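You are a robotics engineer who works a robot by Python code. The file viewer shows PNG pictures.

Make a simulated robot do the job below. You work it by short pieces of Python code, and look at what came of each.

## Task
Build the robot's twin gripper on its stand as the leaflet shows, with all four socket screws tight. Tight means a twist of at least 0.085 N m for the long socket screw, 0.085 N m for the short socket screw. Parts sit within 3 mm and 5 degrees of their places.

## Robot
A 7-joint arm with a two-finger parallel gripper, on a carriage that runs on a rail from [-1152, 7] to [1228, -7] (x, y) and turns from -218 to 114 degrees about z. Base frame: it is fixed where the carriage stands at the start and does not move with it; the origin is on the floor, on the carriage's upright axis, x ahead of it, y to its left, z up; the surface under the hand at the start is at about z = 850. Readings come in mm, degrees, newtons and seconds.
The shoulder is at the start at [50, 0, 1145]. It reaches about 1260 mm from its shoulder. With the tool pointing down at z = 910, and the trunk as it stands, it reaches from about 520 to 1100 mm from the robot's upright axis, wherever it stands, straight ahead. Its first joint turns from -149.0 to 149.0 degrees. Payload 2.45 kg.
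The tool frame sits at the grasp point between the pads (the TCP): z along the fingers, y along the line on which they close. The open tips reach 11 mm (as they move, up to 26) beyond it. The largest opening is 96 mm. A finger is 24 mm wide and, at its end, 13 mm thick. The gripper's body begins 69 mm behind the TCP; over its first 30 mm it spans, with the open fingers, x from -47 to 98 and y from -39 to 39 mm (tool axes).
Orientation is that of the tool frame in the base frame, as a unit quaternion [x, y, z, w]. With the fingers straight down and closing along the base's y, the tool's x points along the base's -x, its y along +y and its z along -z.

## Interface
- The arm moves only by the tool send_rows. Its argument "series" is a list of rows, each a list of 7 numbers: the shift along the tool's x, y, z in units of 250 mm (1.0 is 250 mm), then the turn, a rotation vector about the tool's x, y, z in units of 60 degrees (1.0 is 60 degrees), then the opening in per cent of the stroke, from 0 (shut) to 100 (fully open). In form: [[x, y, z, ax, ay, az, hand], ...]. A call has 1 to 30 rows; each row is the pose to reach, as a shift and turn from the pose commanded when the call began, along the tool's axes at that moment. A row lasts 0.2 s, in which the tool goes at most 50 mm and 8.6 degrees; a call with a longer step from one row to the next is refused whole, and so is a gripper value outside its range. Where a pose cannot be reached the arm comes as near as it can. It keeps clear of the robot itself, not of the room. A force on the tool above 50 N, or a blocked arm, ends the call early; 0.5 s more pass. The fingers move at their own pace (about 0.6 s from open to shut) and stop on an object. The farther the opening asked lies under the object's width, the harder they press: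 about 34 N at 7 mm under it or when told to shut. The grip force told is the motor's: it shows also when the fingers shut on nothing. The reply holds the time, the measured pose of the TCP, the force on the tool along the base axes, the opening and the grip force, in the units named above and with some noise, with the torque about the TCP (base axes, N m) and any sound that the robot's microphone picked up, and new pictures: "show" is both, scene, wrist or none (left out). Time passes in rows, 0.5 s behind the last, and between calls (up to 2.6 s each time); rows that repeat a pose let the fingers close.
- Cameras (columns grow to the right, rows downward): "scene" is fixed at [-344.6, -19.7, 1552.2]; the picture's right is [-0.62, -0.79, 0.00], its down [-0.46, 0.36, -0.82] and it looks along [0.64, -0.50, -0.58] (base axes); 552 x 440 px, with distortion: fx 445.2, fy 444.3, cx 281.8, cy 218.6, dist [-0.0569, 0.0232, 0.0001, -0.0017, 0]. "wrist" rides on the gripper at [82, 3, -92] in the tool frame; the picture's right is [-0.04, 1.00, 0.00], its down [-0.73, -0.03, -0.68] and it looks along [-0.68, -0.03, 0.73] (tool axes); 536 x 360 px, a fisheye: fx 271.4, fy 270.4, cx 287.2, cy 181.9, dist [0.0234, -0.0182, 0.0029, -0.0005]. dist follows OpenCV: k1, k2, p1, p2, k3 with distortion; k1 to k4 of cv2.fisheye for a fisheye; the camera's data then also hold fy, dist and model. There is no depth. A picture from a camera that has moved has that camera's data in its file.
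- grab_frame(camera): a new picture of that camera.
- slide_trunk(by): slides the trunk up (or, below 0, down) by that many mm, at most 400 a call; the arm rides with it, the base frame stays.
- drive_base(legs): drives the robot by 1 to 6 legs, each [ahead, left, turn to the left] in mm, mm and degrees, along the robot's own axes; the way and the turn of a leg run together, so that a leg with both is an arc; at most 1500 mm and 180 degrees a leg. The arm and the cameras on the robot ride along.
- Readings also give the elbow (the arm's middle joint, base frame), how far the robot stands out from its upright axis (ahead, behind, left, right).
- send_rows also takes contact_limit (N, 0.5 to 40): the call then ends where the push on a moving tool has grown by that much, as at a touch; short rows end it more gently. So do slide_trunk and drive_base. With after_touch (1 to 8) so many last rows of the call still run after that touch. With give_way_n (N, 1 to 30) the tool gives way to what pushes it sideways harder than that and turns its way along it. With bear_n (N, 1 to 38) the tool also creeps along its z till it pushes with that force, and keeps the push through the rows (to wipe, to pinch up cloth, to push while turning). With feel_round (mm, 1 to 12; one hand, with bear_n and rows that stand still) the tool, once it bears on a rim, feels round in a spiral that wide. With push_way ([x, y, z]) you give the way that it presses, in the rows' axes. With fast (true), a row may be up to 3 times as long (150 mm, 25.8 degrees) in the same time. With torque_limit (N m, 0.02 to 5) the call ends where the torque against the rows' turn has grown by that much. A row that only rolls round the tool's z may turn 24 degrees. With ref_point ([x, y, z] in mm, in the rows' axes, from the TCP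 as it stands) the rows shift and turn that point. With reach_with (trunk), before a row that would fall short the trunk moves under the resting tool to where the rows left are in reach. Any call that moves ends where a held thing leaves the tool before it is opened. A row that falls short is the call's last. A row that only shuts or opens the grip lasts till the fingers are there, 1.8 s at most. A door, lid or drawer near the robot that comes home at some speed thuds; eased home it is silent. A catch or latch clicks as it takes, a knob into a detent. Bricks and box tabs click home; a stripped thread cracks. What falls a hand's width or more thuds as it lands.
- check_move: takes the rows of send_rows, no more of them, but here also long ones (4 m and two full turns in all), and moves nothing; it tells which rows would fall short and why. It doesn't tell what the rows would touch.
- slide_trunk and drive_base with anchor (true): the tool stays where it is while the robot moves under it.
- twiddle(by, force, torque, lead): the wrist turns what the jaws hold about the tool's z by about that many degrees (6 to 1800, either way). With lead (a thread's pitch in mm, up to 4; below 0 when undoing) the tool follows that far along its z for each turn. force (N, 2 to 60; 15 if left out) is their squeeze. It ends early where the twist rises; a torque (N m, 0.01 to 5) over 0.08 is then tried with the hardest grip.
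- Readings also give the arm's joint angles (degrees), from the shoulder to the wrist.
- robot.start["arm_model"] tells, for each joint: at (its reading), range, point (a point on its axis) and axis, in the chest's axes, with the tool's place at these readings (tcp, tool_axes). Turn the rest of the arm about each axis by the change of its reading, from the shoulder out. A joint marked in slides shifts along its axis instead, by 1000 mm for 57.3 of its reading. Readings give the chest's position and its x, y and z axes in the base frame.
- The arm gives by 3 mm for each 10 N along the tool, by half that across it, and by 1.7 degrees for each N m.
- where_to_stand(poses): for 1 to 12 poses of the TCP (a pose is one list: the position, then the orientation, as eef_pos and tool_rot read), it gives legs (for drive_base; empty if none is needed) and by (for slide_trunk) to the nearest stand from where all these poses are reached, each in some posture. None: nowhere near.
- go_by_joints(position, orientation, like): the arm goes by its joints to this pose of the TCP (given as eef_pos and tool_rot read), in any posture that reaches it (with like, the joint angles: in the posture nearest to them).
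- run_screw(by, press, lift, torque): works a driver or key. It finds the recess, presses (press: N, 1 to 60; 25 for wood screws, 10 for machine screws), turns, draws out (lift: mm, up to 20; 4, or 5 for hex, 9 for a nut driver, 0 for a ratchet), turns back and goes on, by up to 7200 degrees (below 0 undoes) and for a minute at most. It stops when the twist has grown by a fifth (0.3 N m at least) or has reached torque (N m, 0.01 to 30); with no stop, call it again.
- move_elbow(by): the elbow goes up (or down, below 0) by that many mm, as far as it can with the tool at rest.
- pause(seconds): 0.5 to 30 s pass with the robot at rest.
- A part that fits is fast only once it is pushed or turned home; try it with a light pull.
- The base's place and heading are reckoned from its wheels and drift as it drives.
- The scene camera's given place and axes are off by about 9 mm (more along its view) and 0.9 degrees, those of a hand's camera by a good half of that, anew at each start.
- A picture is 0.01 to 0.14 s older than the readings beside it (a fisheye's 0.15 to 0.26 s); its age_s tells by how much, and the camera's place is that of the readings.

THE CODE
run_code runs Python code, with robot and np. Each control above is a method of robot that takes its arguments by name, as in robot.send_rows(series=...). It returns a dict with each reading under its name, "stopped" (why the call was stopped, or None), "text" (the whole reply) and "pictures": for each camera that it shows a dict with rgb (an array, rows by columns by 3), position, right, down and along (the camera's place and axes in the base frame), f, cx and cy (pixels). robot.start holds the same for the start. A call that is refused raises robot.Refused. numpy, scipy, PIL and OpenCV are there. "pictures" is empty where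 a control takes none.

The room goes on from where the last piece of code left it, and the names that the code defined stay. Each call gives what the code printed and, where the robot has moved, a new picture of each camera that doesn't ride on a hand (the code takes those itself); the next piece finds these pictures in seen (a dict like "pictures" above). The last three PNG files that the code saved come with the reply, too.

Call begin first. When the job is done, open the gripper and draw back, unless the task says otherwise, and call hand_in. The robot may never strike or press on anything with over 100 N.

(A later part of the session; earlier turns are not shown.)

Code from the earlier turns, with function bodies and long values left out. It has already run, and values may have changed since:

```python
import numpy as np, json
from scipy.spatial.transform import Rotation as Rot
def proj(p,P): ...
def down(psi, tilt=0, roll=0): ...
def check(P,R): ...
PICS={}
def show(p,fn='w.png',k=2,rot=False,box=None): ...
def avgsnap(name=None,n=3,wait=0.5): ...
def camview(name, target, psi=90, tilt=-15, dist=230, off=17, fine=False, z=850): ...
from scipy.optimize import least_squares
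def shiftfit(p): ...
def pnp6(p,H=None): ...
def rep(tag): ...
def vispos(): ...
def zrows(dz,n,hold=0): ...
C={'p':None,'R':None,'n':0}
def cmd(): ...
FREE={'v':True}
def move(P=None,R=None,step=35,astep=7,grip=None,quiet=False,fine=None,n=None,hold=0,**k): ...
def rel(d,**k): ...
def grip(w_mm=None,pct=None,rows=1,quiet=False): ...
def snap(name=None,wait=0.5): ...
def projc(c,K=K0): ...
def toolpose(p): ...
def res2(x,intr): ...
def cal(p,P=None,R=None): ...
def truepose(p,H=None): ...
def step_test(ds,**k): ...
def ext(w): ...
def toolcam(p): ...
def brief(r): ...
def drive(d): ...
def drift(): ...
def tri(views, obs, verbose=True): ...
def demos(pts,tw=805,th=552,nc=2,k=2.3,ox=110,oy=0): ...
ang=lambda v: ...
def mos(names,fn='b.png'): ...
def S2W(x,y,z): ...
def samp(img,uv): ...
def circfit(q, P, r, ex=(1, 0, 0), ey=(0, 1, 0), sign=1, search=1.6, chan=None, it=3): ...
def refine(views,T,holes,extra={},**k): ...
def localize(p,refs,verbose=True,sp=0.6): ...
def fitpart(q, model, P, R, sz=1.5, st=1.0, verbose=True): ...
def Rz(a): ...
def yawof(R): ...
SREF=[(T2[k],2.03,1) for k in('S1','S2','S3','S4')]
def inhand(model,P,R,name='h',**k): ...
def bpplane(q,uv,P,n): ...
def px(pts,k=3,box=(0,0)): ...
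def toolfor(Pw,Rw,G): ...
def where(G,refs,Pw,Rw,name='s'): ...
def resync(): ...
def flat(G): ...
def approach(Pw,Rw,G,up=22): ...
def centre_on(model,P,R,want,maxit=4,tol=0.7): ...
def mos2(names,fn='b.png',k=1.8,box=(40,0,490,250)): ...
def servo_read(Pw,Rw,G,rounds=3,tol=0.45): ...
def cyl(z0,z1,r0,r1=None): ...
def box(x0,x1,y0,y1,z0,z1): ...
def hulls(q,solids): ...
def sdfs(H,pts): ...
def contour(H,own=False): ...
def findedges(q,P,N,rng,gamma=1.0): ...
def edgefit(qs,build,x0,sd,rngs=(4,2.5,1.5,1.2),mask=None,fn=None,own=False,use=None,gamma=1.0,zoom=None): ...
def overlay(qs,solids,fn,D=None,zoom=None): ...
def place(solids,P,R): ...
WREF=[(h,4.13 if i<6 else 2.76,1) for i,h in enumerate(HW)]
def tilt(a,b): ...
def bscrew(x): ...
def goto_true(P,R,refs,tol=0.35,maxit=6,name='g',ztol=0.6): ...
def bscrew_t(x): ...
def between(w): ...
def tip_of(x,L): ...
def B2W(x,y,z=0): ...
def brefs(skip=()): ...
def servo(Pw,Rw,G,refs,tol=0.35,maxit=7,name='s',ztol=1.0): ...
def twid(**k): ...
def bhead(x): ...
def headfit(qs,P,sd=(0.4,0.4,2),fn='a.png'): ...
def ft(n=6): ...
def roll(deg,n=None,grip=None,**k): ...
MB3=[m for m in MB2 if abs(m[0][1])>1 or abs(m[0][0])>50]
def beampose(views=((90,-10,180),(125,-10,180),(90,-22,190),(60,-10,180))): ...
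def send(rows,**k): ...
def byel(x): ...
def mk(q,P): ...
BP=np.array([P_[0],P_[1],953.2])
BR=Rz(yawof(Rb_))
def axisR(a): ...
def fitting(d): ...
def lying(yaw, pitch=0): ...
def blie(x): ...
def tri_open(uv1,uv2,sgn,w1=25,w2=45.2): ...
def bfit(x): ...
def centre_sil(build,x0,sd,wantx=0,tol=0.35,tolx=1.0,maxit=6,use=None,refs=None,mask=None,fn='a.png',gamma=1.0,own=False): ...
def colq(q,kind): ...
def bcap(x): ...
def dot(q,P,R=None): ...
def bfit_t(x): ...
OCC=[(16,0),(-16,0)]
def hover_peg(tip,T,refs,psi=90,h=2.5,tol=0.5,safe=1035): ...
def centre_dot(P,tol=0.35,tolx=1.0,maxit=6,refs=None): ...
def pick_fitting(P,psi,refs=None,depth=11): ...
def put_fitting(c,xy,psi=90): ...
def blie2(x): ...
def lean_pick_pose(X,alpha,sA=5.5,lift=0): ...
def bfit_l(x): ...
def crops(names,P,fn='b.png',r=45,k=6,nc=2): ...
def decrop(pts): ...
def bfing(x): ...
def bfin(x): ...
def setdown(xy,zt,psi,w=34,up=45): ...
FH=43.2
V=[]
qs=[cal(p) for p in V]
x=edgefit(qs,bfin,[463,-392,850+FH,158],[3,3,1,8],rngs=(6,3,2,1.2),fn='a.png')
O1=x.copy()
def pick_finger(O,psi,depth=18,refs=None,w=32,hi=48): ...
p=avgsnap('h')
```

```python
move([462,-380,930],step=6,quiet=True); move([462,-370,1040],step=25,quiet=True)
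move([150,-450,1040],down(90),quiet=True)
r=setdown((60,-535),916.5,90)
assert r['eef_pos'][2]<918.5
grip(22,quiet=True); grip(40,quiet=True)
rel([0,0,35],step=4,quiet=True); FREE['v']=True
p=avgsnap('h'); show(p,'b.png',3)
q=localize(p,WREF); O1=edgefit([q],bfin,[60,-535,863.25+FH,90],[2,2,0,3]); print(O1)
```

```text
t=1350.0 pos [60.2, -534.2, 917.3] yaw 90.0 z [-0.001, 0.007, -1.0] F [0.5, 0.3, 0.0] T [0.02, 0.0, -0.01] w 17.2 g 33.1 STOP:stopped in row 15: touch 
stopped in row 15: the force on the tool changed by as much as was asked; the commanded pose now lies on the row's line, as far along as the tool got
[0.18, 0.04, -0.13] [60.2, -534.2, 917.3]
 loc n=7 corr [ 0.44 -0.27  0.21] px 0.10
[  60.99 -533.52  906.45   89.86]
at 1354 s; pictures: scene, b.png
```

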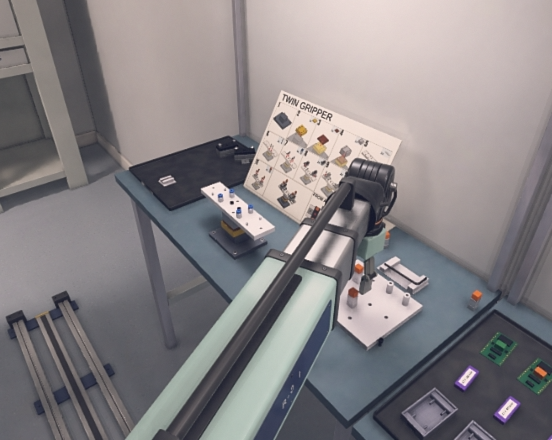

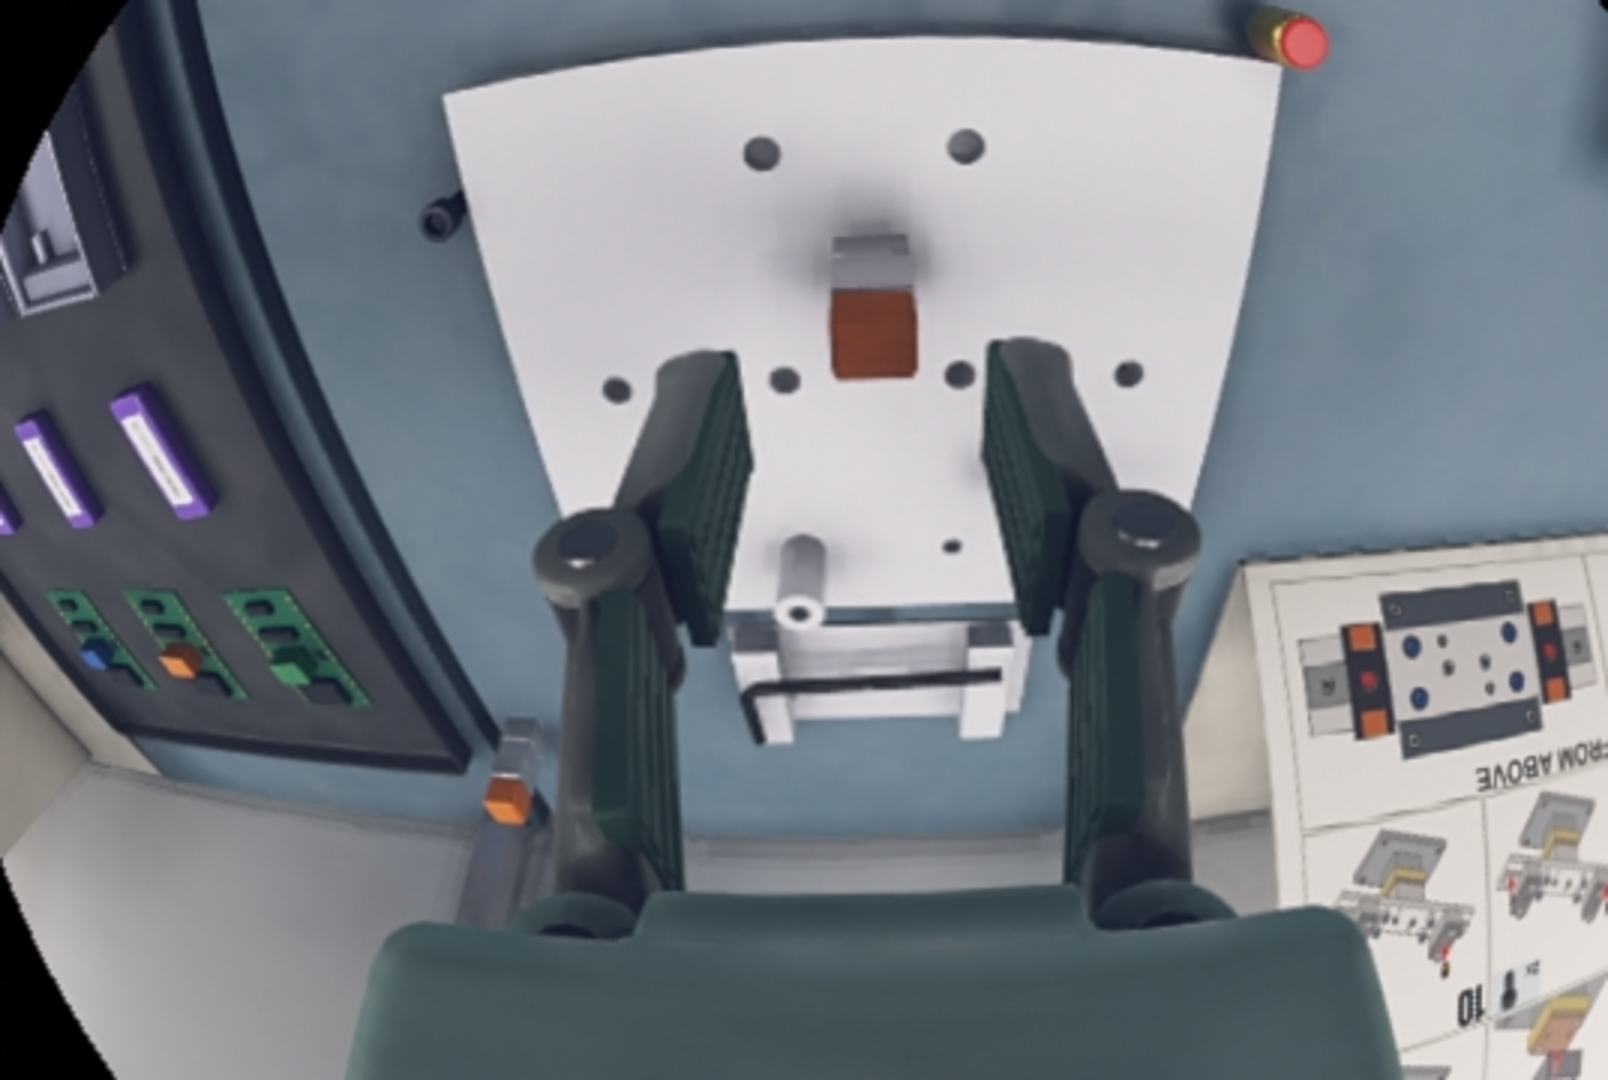

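```python
move([60,-534,1060],quiet=True); move([130,-520,1060],down(90),quiet=True)
r=drive(350)
print(C['p'])
move([790,-600,1060],down(90),quiet=True,grip=100*60/96)
p=camview('bo0',(800,-720,870),psi=90,tilt=0,dist=230,off=15); show(p,'b.png',3)
```

```text
t=1359.3 pos [473.5, -524.2, 1060.4] yaw 89.7 z [0.003, 0.003, -1.0] F [0.0, 0.1, -0.1] T [0.03, 0.03, -0.01] w 40.2 g 0.0  
[101.8, 4.2, -0.4] [101.8, -0.6, 1154.8]
[ 473.5 -524.2 1060.4]
bo0 [ 796.7 -694.   980.6]
at 1364 s; pictures: scene, b.png
```

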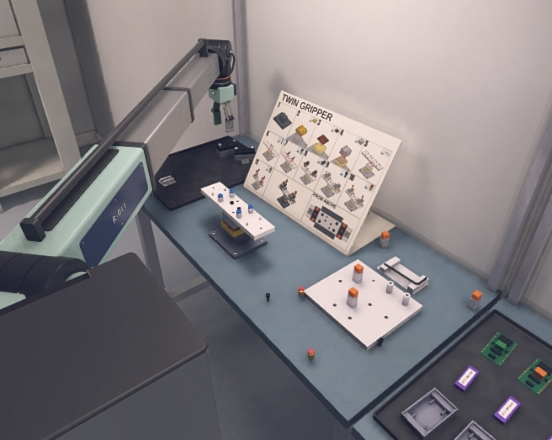

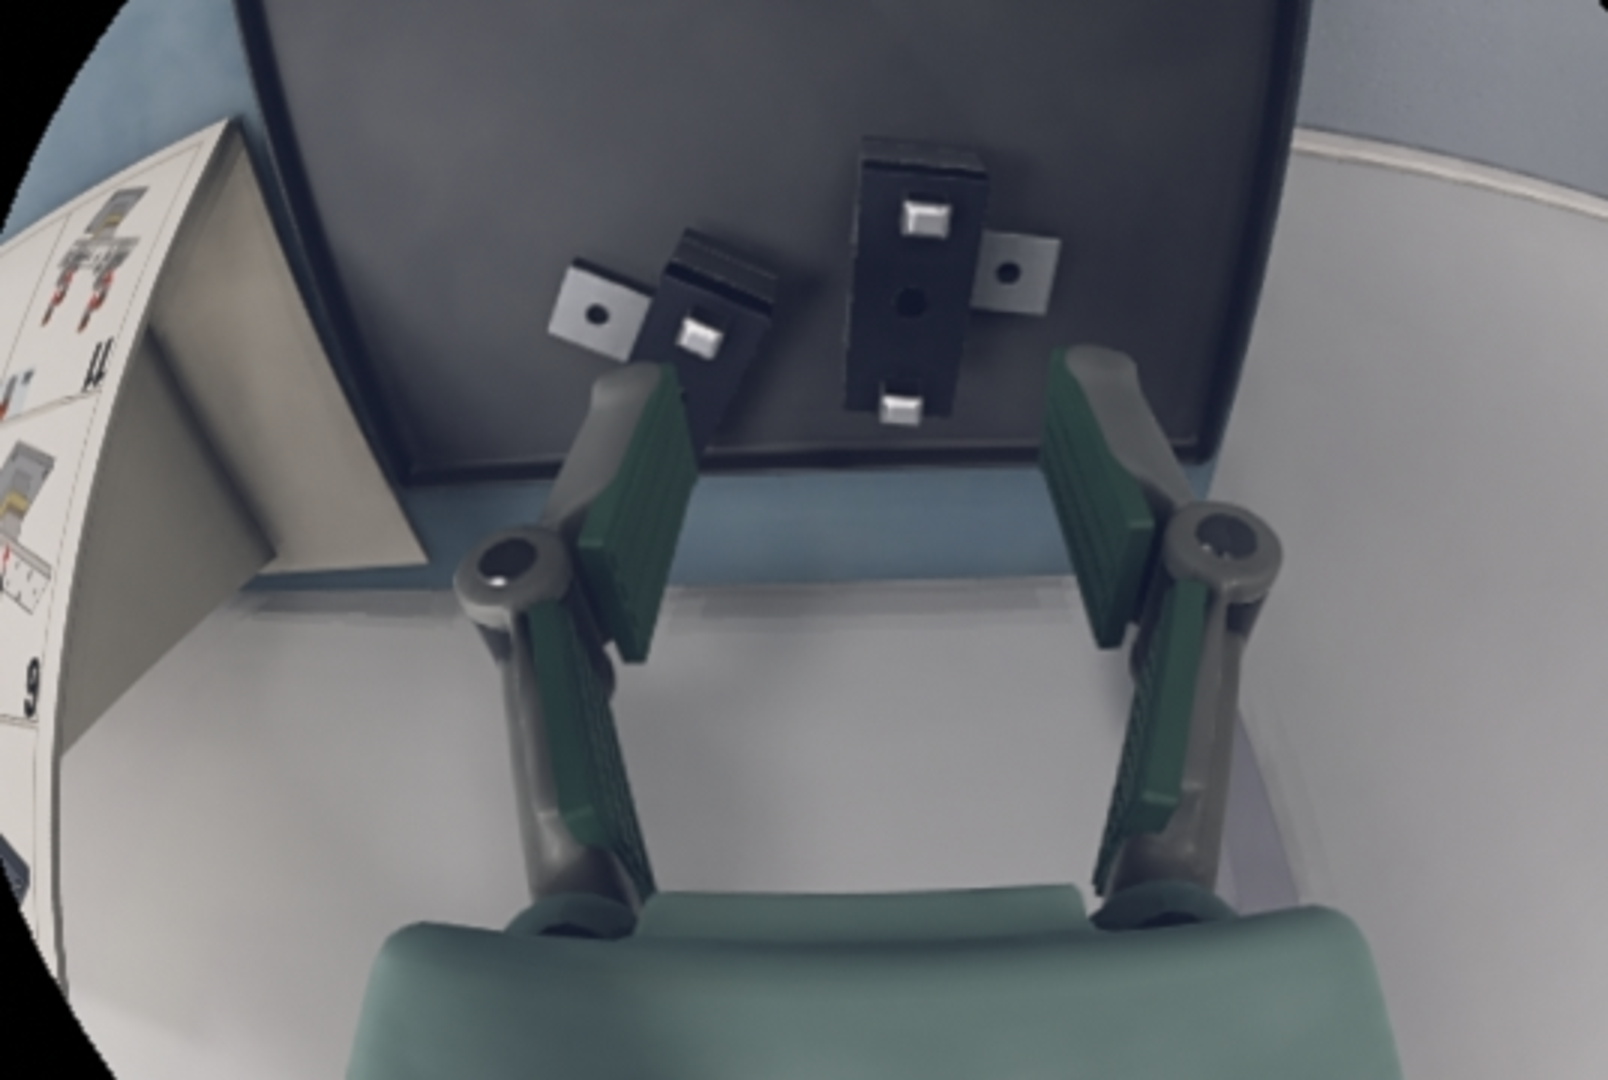

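```python
grip(90,quiet=True)
V=[]
for i,(ps,ti,di) in enumerate([(90,12,185),(50,12,185),(10,15,190),(135,12,185)]):
    V.append(camview('bo%d'%i,(825,-712,875),psi=ps,tilt=ti,dist=di,off=12))
def gam(n,g=0.6):
    p=dict(PICS[n]); p['rgb']=(255*(p['rgb']/255.)**g).astype(np.uint8); PICS[n+'g']=p; return n+'g'
crops([gam('bo%d'%i) for i in range(4)],(825,-712,875),r=80,k=4.5 if False else 4)
```

```text
bo0 [ 821.  -685.2  939. ]
bo1 [ 842.4 -688.9  934.3]
bo2 [ 857.5 -702.3  939.7]
bo3 [ 803.7 -694.9  938.8]
at 1375 s; pictures: scene, b.png
```

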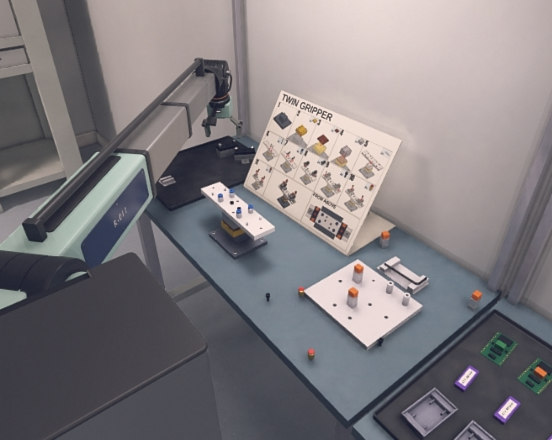

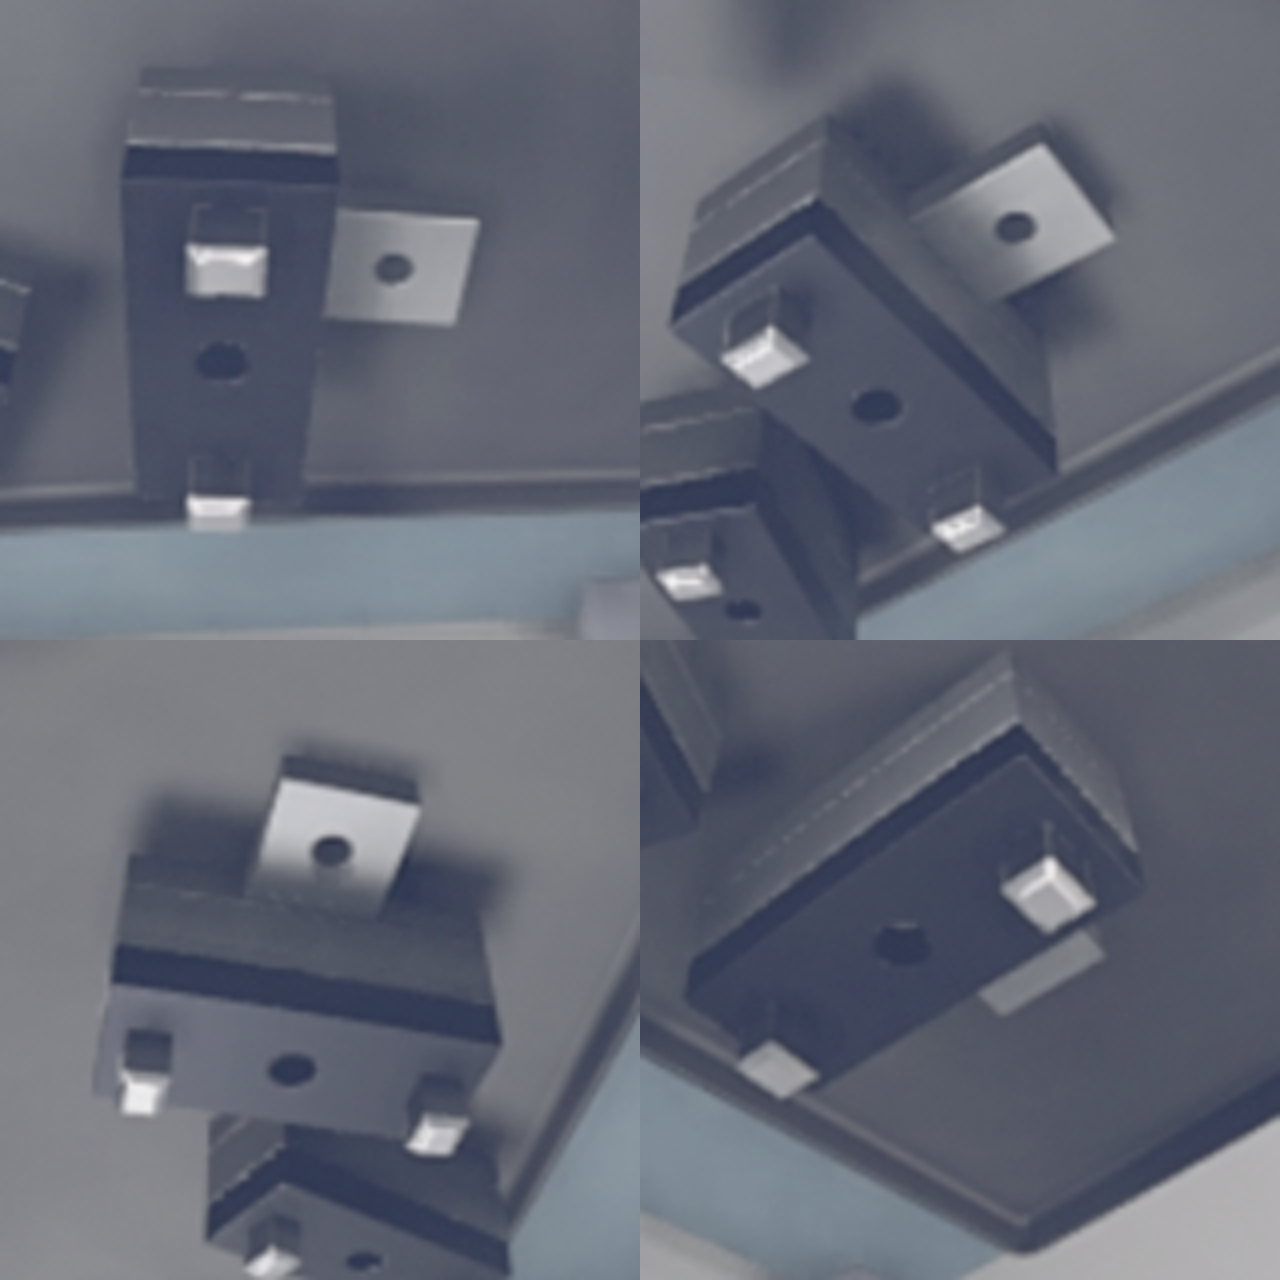

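```python
obs={'th':decrop([(393,269),(1016,228),(331,851)]),'ch':decrop([(221,362),(876,406),(292,1070),(902,944)]),
'tc1':decrop([(480,218),(1043,143),(281,779)]),'tc2':decrop([(455,325),(1115,238),(420,803)]),
'NL':decrop([(122,182),(670,325),(94,1090),(1023,755)]),'NR':decrop([(339,184),(811,235),(111,982),(1142,885)]),
'FL':decrop([(136,497),(686,995)]),'FR':decrop([(300,500),(1057,470),(501,1043)]),
'bNR':decrop([(329,72),(829,115),(130,855)]),'bNL':decrop([(141,69),(1008,653)]),
'p1':decrop([(226,278),(764,367),(140,1098),(1047,905)]),'p2':decrop([(218,518),(967,536),(436,1140),(778,1075)])}
t=tri(V,obs); qs=t['_q']
ex=t['th']-t['ch']; ex[2]=0; ex/=np.linalg.norm(ex); ey=np.cross([0,0,1],ex); print('yaw',np.degrees(np.arctan2(ex[1],ex[0])))
for k in obs: d=t[k]-t['ch']; print(k,np.round([d@ex,d@ey,t[k][2]-853.5],1))
```

```text
th [ 837.69 -712.05  860.76] max px err 0.13
ch [ 808.92 -708.49  886.65] max px err 0.24
tc1 [ 852.09 -701.57  860.83] max px err 0.40
tc2 [ 849.31 -725.25  860.65] max px err 0.55
NL [ 798.9  -673.63  886.08] max px err 0.80
NR [ 827.47 -676.94  885.89] max px err 0.55
FL [ 790.31 -739.37  886.72] max px err 0.76
FR [ 819.57 -743.53  885.89] max px err 0.82
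bNR [ 827.65 -677.23  853.35] max px err 0.88
bNL [ 798.48 -673.11  854.82] max px err 0.04
p1 [ 812.31 -682.93  897.91] max px err 0.43
p2 [ 805.98 -733.95  897.82] max px err 0.39
yaw -7.063608567398479
th [29.  -0.   7.3]
ch [ 0.   0.  33.1]
tc1 [42.  12.2  7.3]
tc2 [ 42.1 -11.7   7.1]
NL [-14.2  33.4  32.6]
NR [14.5 33.6 32.4]
FL [-14.7 -32.9  33.2]
FR [ 14.9 -33.5  32.4]
bNR [14.7 33.3 -0.2]
bNL [-14.7  33.8   1.3]
p1 [ 0.2 25.8 44.4]
p2 [  0.2 -25.6  44.3]
at 1375 s; pictures: none, as the robot has not moved
```

```python
for nm,r0 in (('th',3.2),('ch',4.0)):
    for q in qs:
        try: print(nm,*[np.round(v,2) for v in circfit(q,t[nm],r0)])
        except Exception as e: print(e)
BD=dict(a=14.65,b=33.5,h=33.0,tx=42.05,ty=12,th=7.2,px=5.2,py=3.7,pc=25.7,ph=44.4)
def bbody_full(x):
    a,b,h,tx,ty,th,px_,py_,pc,ph=x[4:14]
    return place([box(-a,a,-b,b,0,h),box(a,tx,-ty,ty,0,th),box(-px_,px_,pc-py_,pc+py_,h,ph-1.5),box(-px_,px_,-pc-py_,-pc+py_,h,ph-1.5)],x[:3],Rz(x[3]))
x=edgefit(qs,bbody_full,[808.9,-708.5,853.5,-7.06,*BD.values()],[1,1,0,1]+[0.7]*10,rngs=(2,1.5,1.2),gamma=0.6,fn='a.png'); print(np.round(x,2)); BA=x[:4].copy()
VB=[]
for i,(ps,ti,di) in enumerate([(100,12,185),(65,12,185),(20,12,190)]):
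    VB.append(camview('bb%d'%i,(755,-735,875),psi=ps,tilt=ti,dist=di,off=12))
crops([gam('bb%d'%i) for i in range(3)],(745,-735,875),r=80,k=4)
```

```text
th [ 837.73 -712.01  860.76] 3.38 0.05
th [ 837.78 -711.96  860.76] 3.47 0.05
th [ 837.67 -712.09  860.76] 3.53 0.06
th [ 839.43 -711.98  860.76] 3.87 0.4
ch [ 808.84 -708.54  886.65] 4.04 0.16
ch [ 808.97 -708.56  886.65] 4.14 0.14
ch [ 808.94 -708.46  886.65] 4.31 0.12
ch [ 809.18 -708.9   886.65] 4.11 0.21
[ 808.97 -708.48  853.5    -7.06   14.86   33.75   33.09   42.06   11.94    7.31    4.85    3.79   26.21   44.95]
bb0 [ 747.3 -710.9  936.3]
bb1 [ 763.9 -706.9  939.2]
bb2 [ 782.  -721.8  940. ]
at 1382 s; pictures: scene, a.png, b.png
```

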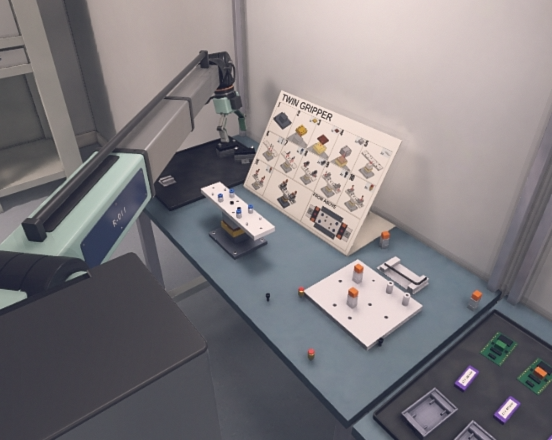

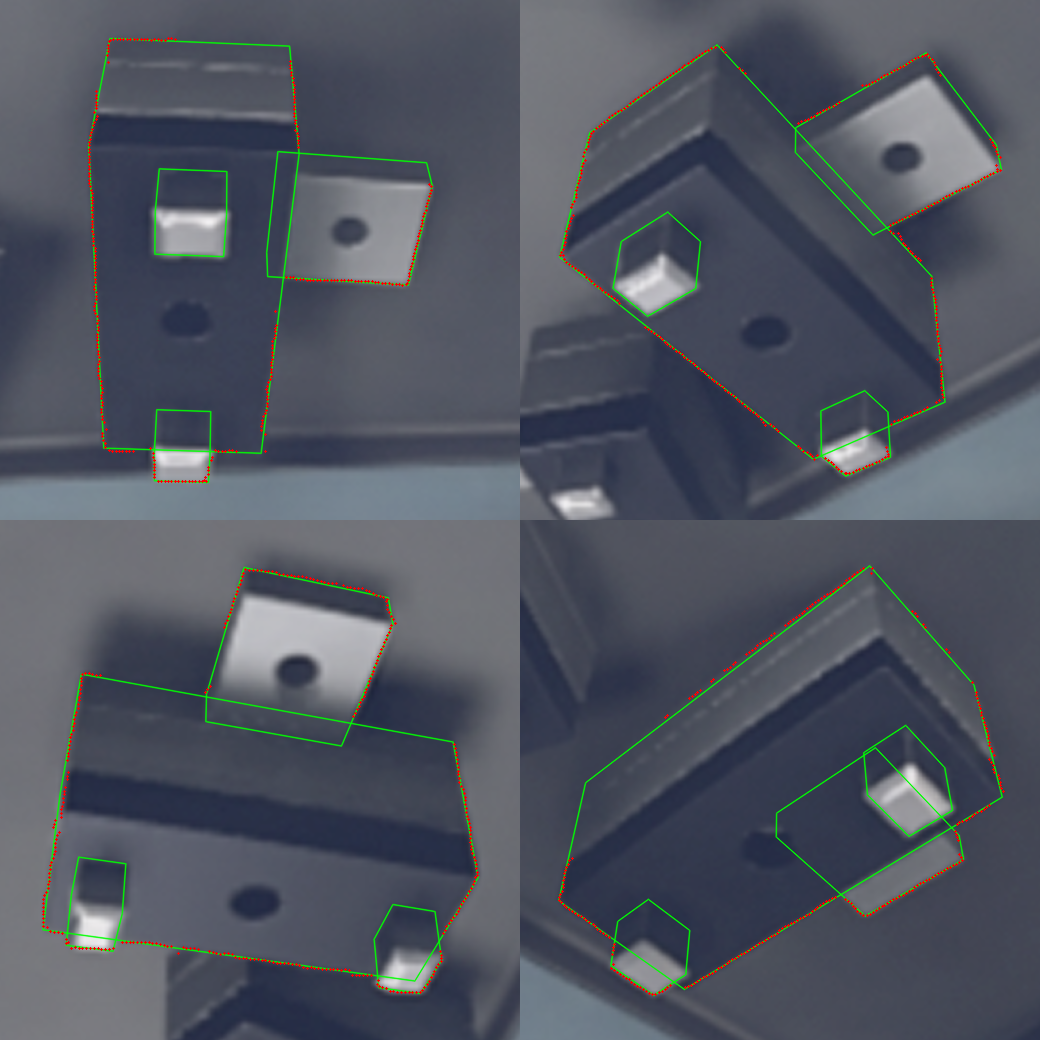

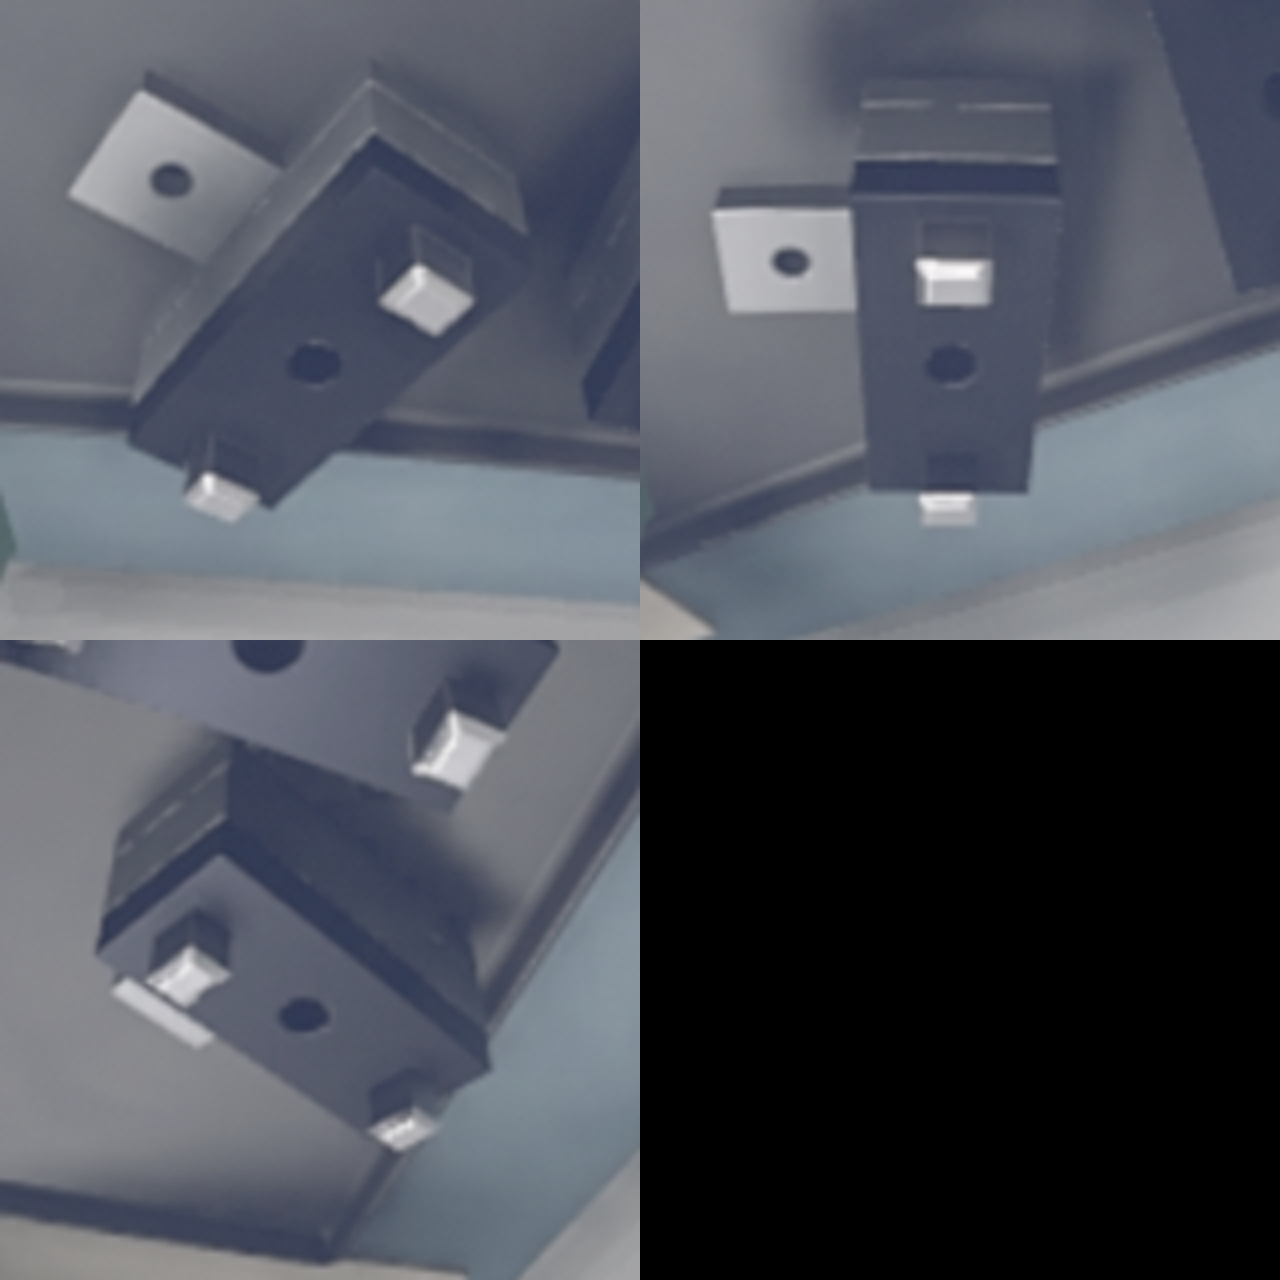

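```python
obs={'th':decrop([(171,181),(790,262)]),'ch':decrop([(314,363),(950,364),(303,1015)]),'tc1':decrop([(141,90),(713,209)]),'tc2':decrop([(68,193),(730,311)]),
'c1':decrop([(129,441),(868,490)]),'c2':decrop([(271,511),(1028,493),(491,1069)])}
tB=tri(VB,obs); qsB=tB['_q']
d=tB['th']-tB['ch']; yB=np.degrees(np.arctan2(d[1],d[0])); print(yB,np.linalg.norm(d[:2]))
BD=dict(a=14.8,b=33.7,h=33.1,tx=42.05,ty=11.95,th=7.3,px=4.9,py=3.75,pc=26.0,ph=44.8)
def bbody(x): return bbody_full([*x[:4],*BD.values()])
BB=edgefit(qsB,bbody,[*tB['ch'][:2],853.5,yB],[1,1,0.5,1],rngs=(2,1.5,1.2),gamma=0.6,fn='a.png'); print(BB)
BA=edgefit(qs,bbody,BA,[1,1,0.5,1],rngs=(1.5,1.2),gamma=0.6); print(BA)
for B in (BA,BB): print(np.round(bbody(B)[0][::2,:2],1).tolist())
check([BA[0],BA[1],895],down(173))
```

```text
th [ 719.35 -717.81  862.29] max px err 0.17
ch [ 744.16 -732.21  887.79] max px err 0.10
tc1 [ 714.35 -701.48  861.68] max px err 0.31
tc2 [ 702.3  -721.95  861.57] max px err 0.15
c1 [ 715.32 -752.73  888.19] max px err 0.35
c2 [ 740.23 -768.69  887.72] max px err 0.20
149.8474989476353 28.682662296482327
[ 744.03 -732.67  854.28  149.84]
[ 808.96 -708.52  853.5    -7.01]
[[790.2, -740.2], [798.4, -673.3], [819.5, -743.8], [827.8, -676.9]]
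[[773.8, -711.0], [739.9, -769.2], [748.2, -696.1], [714.3, -754.4]]
every row is in reach
at 1382 s; pictures: scene, a.png
```

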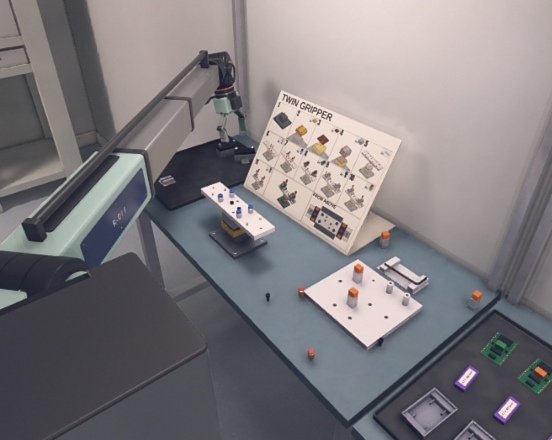

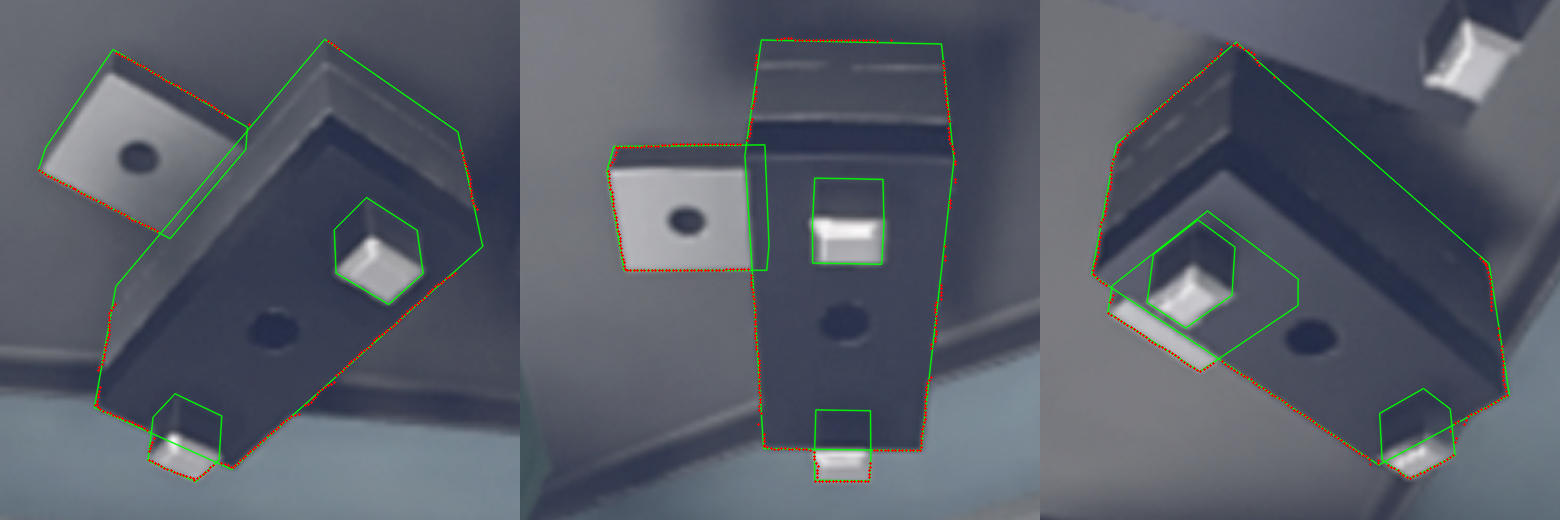

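```python
move([*C['p'][:2],1000],quiet=True); move([760,-600,1060],down(90),quiet=True); move([500,-470,1060],down(90),quiet=True)
VV=[]
for i,(tg,ps,ti,di) in enumerate([((405,-477,958),90,-8,190),((460,-477,958),90,5,175),((470,-477,958),150,5,175),((460,-477,958),30,5,175),((350,-477,958),90,5,175),((340,-477,958),30,5,175),((350,-477,958),150,5,175)]):
    VV.append(camview('bm%d'%i,tg,psi=ps,tilt=ti,dist=di,off=14))
for p in VV:
    q=localize(p,SREF); fitpart(q,MB3,BP,BR)
mos2(['bm1','bm2','bm4','bm5'])
```

```text
bm0 [ 402.  -476.8 1034. ]
bm1 [ 457.8 -469.2 1020.1]
bm2 [ 461.1 -477.1 1018.1]
bm3 [ 465.  -470.5 1017.6]
bm4 [ 347.8 -469.  1017.8]
bm5 [ 345.7 -470.9 1020.4]
bm6 [ 342.2 -476.6 1018.5]
 loc n=2 corr [ 0.22 -0.23  0.03] px 0.08
 fit n=4 P [ 405.35 -477.02  953.4 ] d [0.03 0.11 0.2 ] rot [ 0.46 -0.04 -0.64] px 0.04
 loc n=2 corr [-0.01  0.72 -0.11] px 0.03
 fit n=4 P [ 405.2  -477.17  953.1 ] d [-0.12 -0.03 -0.1 ] rot [ 0.01  0.03 -0.66] px 0.24
 loc n=1 corr [ 0.02  0.67 -0.01] px 0.03
 fit n=2 P [ 405.1  -476.88  953.09] d [-0.22  0.25 -0.11] rot [-0.    0.11 -0.88] px 0.00
 loc n=1 corr [ 0.21  0.34 -0.08] px 0.02
 fit n=4 P [ 405.2  -477.23  952.54] d [-0.12 -0.1  -0.66] rot [-0.25  0.1  -0.75] px 0.31
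 loc n=2 corr [-0.1   0.22  0.36] px 0.06
 fit n=4 P [ 405.02 -476.99  953.59] d [-0.3   0.14  0.39] rot [-0.08 -0.   -0.68] px 0.09
 loc n=1 corr [ 0.79  0.27 -0.19] px 0.04
 fit n=3 P [ 405.43 -477.3   953.54] d [ 0.12 -0.16  0.34] rot [ 0.36  0.23 -0.76] px 0.02
 loc n=2 corr [0.09 0.76 0.12] px 0.09
 fit n=4 P [ 404.98 -477.25  953.13] d [-0.33 -0.12 -0.07] rot [ 0.2  -0.25 -0.63] px 0.07
at 1409 s; pictures: scene, b.png
```

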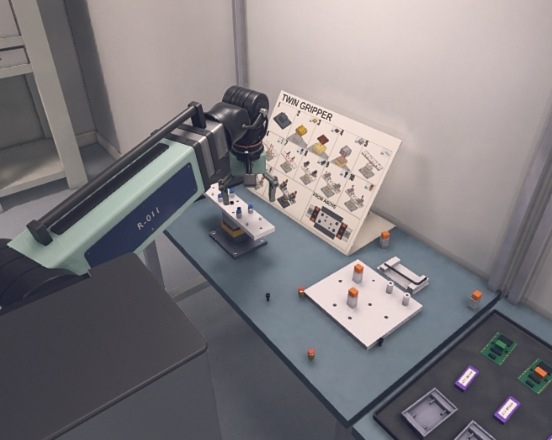

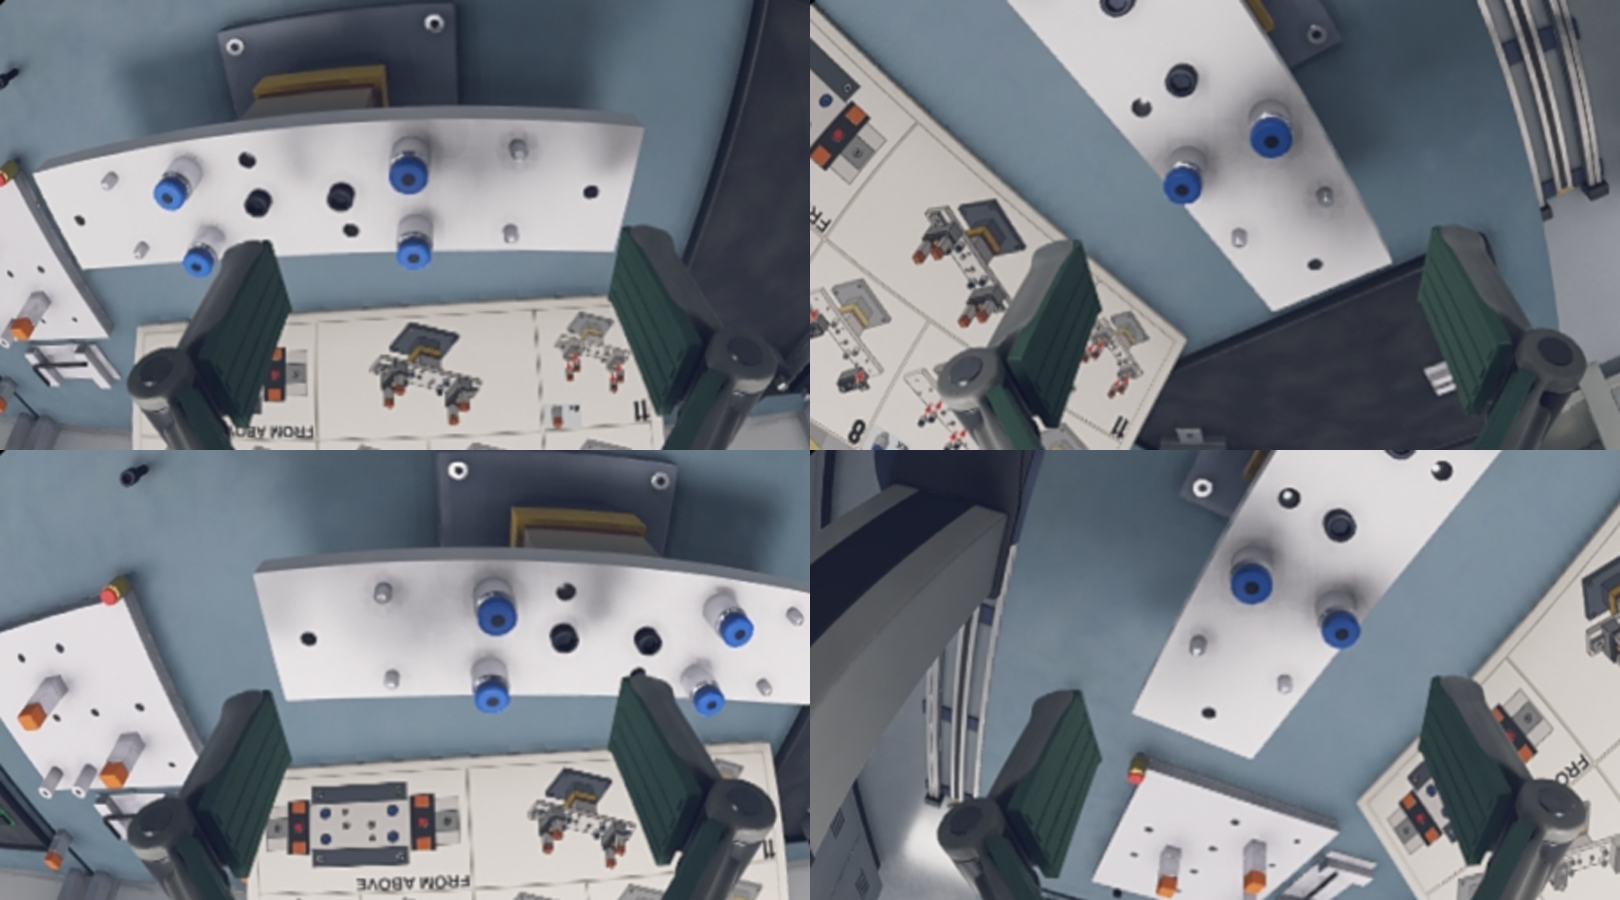

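```python
BP=np.array([405.2,-477.1,953.2]); BR=Rz(-1.64)
obs={}
feats={'D1':((-17,17,0),3.15,None),'D2':((17,-17,0),3.15,None),'E-':((-106.55,0,0),2.85,None),'E+':((106.55,0,0),2.85,None)}
for sx in(-1,1):
    for sy in(-1,1): feats['b%+d%+d'%(sx,sy)]=((41.9*sx,15.97*sy,18.9),2.0,[0,0,1])
for i,p in enumerate(VV):
    q=localize(p,SREF+brefs(OCC),verbose=False)
    for k,(L,r,ch) in feats.items():
        W=B2W(*L); uv=proj(q,W)[0]
        if not(8<uv[0]<528 and 6<uv[1]<200): continue
        c,rr,e=circfit(q,W,r,chan=ch,search=1.4,it=4)
        if e<0.12 and abs(rr-r)<0.4 and np.linalg.norm(c-W)<1.5: obs.setdefault(k,{})[i]=proj(q,c)[0]
print({k:list(v) for k,v in obs.items()})
tt=tri(VV,obs)
from scipy.spatial.transform import Rotation
A=np.array([feats[k][0] for k in ('D1','D2','E-','E+')],float); Bm=np.array([tt[k] for k in ('D1','D2','E-','E+')])
Rb,_=Rot.align_vectors(Bm-Bm.mean(0),A-A.mean(0)); print(Bm.mean(0),np.degrees(Rb.as_rotvec()))
Ry=Rz(np.degrees(Rb.as_rotvec())[2])
LOC={k:Ry.inv().apply(tt[k]-Bm.mean(0)) for k in obs}
for k in LOC: print(k,LOC[k])
# pins
qs=tt['_q']
def bpin(x): return place([cyl(0,x[4]-1,x[3]),cyl(x[4]-1,x[4],x[3],x[3]-1)],x[:3],Rot.identity())
for sx in(-1,1):
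    for sy in(-1,1):
        W=Bm.mean(0)+Ry.apply([77.4*sx,18*sy,0]); use=[qs[i] for i in ((1,2,3) if sx>0 else (4,5,6))]
        x=edgefit(use,bpin,[*W,2.6,5.5],[1,1,0,0.5,1],rngs=(2,1.5,1.2),fn='a.png'); print(sx,sy,Ry.inv().apply(x[:3]-Bm.mean(0)),x[3:])
```

```text
{'D1': [0, 1, 3, 4, 5, 6], 'D2': [0, 1, 2, 3, 4, 5, 6], 'E-': [0, 1, 4, 5, 6], 'E+': [0, 1, 2, 3, 4], 'b-1-1': [0, 1, 4, 5, 6], 'b-1+1': [0, 1, 4, 5, 6], 'b+1-1': [0, 1, 2, 3, 4], 'b+1+1': [0, 1, 2, 3, 4, 6]}
D1 [ 388.48 -460.25  952.85] max px err 0.14
D2 [ 421.51 -495.07  953.07] max px err 0.20
E- [ 298.31 -474.54  953.16] max px err 0.19
E+ [ 511.62 -480.64  953.06] max px err 0.28
b-1-1 [ 362.63 -492.44  972.14] max px err 0.10
b-1+1 [ 363.53 -460.5   972.13] max px err 0.09
b+1-1 [ 446.46 -494.78  972.08] max px err 0.06
b+1+1 [ 447.39 -462.88  972.08] max px err 0.13
[ 404.98 -477.62  953.04] [-0.39  0.03 -1.63]
D1 [-16.99  16.89  -0.18]
D2 [ 17.02 -16.96   0.03]
E- [-106.72    0.05    0.13]
E+ [106.68   0.02   0.02]
b-1-1 [-41.91 -16.02  19.1 ]
b-1+1 [-41.92  15.94  19.09]
b+1-1 [ 41.95 -15.97  19.05]
b+1+1 [41.97 15.94 19.05]
-1 -1 [-77.91 -17.97   0.  ] [2.73 5.5 ]
-1 1 [-77.84  17.93   0.  ] [2.85 5.5 ]
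1 -1 [ 77.8  -18.03   0.  ] [2.78 5.5 ]
1 1 [77.82 17.88  0.  ] [2.89 5.5 ]
at 1409 s; pictures: a.png
```

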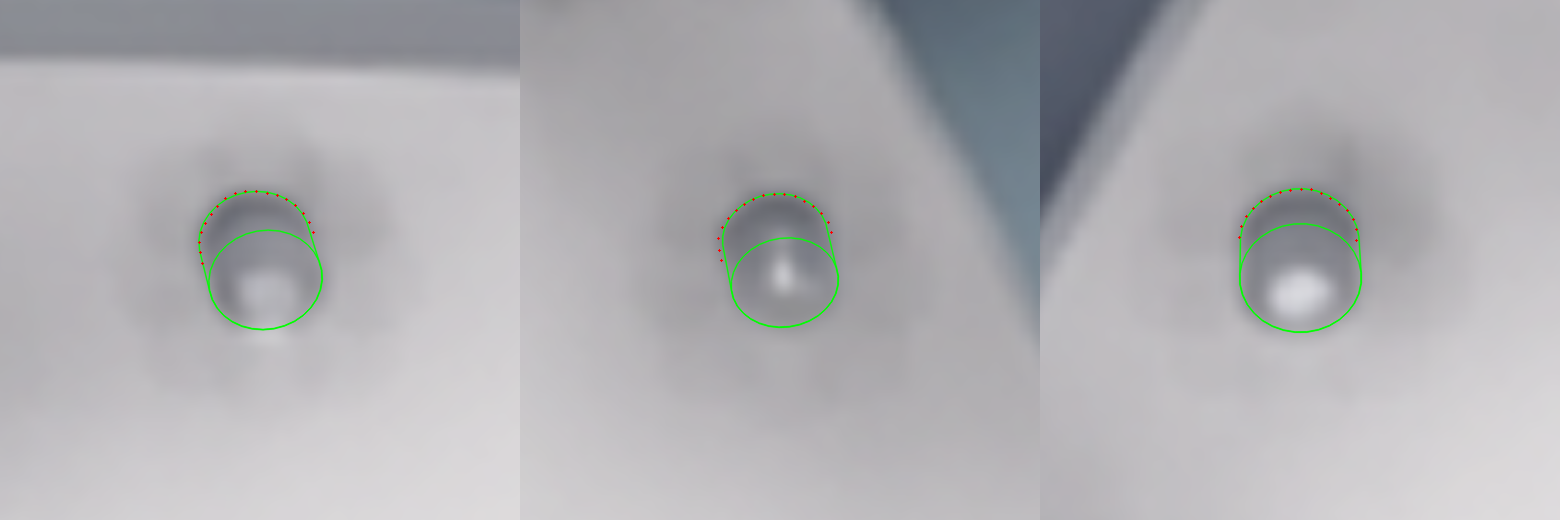

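```python
BF={'D1':((-17,16.95,0),3.15,None),'D2':((17,-16.95,0),3.15,None),'E-':((-106.7,0,0),2.85,None),'E+':((106.7,0,0),2.85,None)}
for sx in(-1,1):
    for sy in(-1,1): BF['b%+d%+d'%(sx,sy)]=((41.94*sx,15.97*sy,19.07),2.0,[0,0,1])
def locb(p,skip=(),verbose=True,syaw=0.5,st=0.1,vmax=290):
    q=cal(p)
    for it in range(2):
        obs=[]
        for k,(L,r,ch) in BF.items():
            if k in skip: continue
            W=B2W(*L); uv=proj(q,W)[0]
            if not(8<uv[0]<528 and 6<uv[1]<vmax): continue
            c,rr,e=circfit(q,W,r,chan=ch,search=1.6,it=4)
            if e<0.12 and abs(rr-r)<0.4 and np.linalg.norm(c-W)<(2.5 if it==0 else 0.8): obs.append((W,proj(q,c)[0],k))
        if not obs: print('no refs'); q['n']=0; return q
        Pw=np.array([o[0] for o in obs]); U=np.array([o[1] for o in obs]); q0=cal(p)
        def mk(x):
            Rr=Rot.from_rotvec(x[3:]); return cal(p,BP+Rr.apply(q0['P']+x[:3]-BP),Rr*q0['Rt'])
        f=lambda x:np.r_[(proj(mk(x),Pw)-U).ravel()/0.13,x[:3]/0.7,x[3:5]/np.radians(st),x[5]/np.radians(syaw)]
        s=least_squares(f,np.zeros(6),x_scale=[1,1,1,.002,.002,.002],loss='soft_l1',f_scale=2); q=mk(s.x)
    q['n']=len(obs); q['x']=s.x
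    if verbose: print(' locb',[o[2] for o in obs],'corr',s.x[:3],np.degrees(s.x[3:]),'px %.2f'%(0.13*np.abs(s.fun[:-6]).max()))
    return q
_localize0=localize
def localize(p,refs,verbose=True,sp=0.6):
    if isinstance(refs,dict): return locb(p,verbose=verbose,**refs)
    return _localize0(p,refs,verbose,sp)
for p in VV: locb(p)
move([400,-470,1060],quiet=True); move([790,-620,1060],down(130),quiet=True,grip=100*84/96)
move([BA[0],BA[1],985],down(BA[3]+180),quiet=True); move([BA[0],BA[1],935],step=8,quiet=True); move([BA[0],BA[1],925],step=2.5,contact_limit=4)
xo,o,q=centre_sil(bbody,BA,[2,2,0,2],tol=0.8,gamma=0.6)
show(PICS['g'],'b.png',3)
```

```text
locb ['D1', 'D2', 'E-', 'E+', 'b-1-1', 'b-1+1', 'b+1-1', 'b+1+1'] corr [ 0.09 -0.23  0.04] [-0.01  0.01 -0.07] px 0.10
 locb ['D1', 'D2', 'E-', 'E+', 'b-1-1', 'b-1+1', 'b+1-1', 'b+1+1'] corr [0.07 0.94 0.19] [ 0.01 -0.02 -0.02] px 0.19
 locb ['D2', 'E+', 'b+1-1', 'b+1+1'] corr [0.1  0.66 0.48] [ 0.02 -0.01  0.12] px 0.06
 locb ['D1', 'D2', 'E-', 'E+', 'b-1-1', 'b-1+1', 'b+1-1', 'b+1+1'] corr [0.31 0.55 0.57] [-0.03  0.02  0.01] px 0.24
 locb ['D1', 'D2', 'E-', 'E+', 'b-1-1', 'b-1+1', 'b+1-1', 'b+1+1'] corr [0.01 0.27 0.24] [-0.02 -0.01 -0.02] px 0.16
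 locb ['D1', 'D2', 'E-', 'b-1-1', 'b-1+1'] corr [ 0.58  0.45 -0.56] [-0.02 -0.08  0.02] px 0.06
 locb ['D1', 'D2', 'E-', 'E+', 'b-1-1', 'b-1+1', 'b+1-1', 'b+1+1'] corr [0.26 0.95 0.12] [0.02 0.04 0.05] px 0.18
t=1418.7 pos [808.6, -709.5, 923.8] yaw 172.9 z [0.006, -0.0, -1.0] F [0.2, -0.5, 0.1] T [-0.03, -0.03, 0.0] w 84.3 g 0.1  
 part [ 808.41 -708.45  853.5    -6.92] in tool [ 1.89  0.84 69.97]
 part [ 808.39 -708.6   853.5    -6.75] in tool [-0.24 -0.04 72.21]
at 1420 s; pictures: scene, a.png, b.png
```

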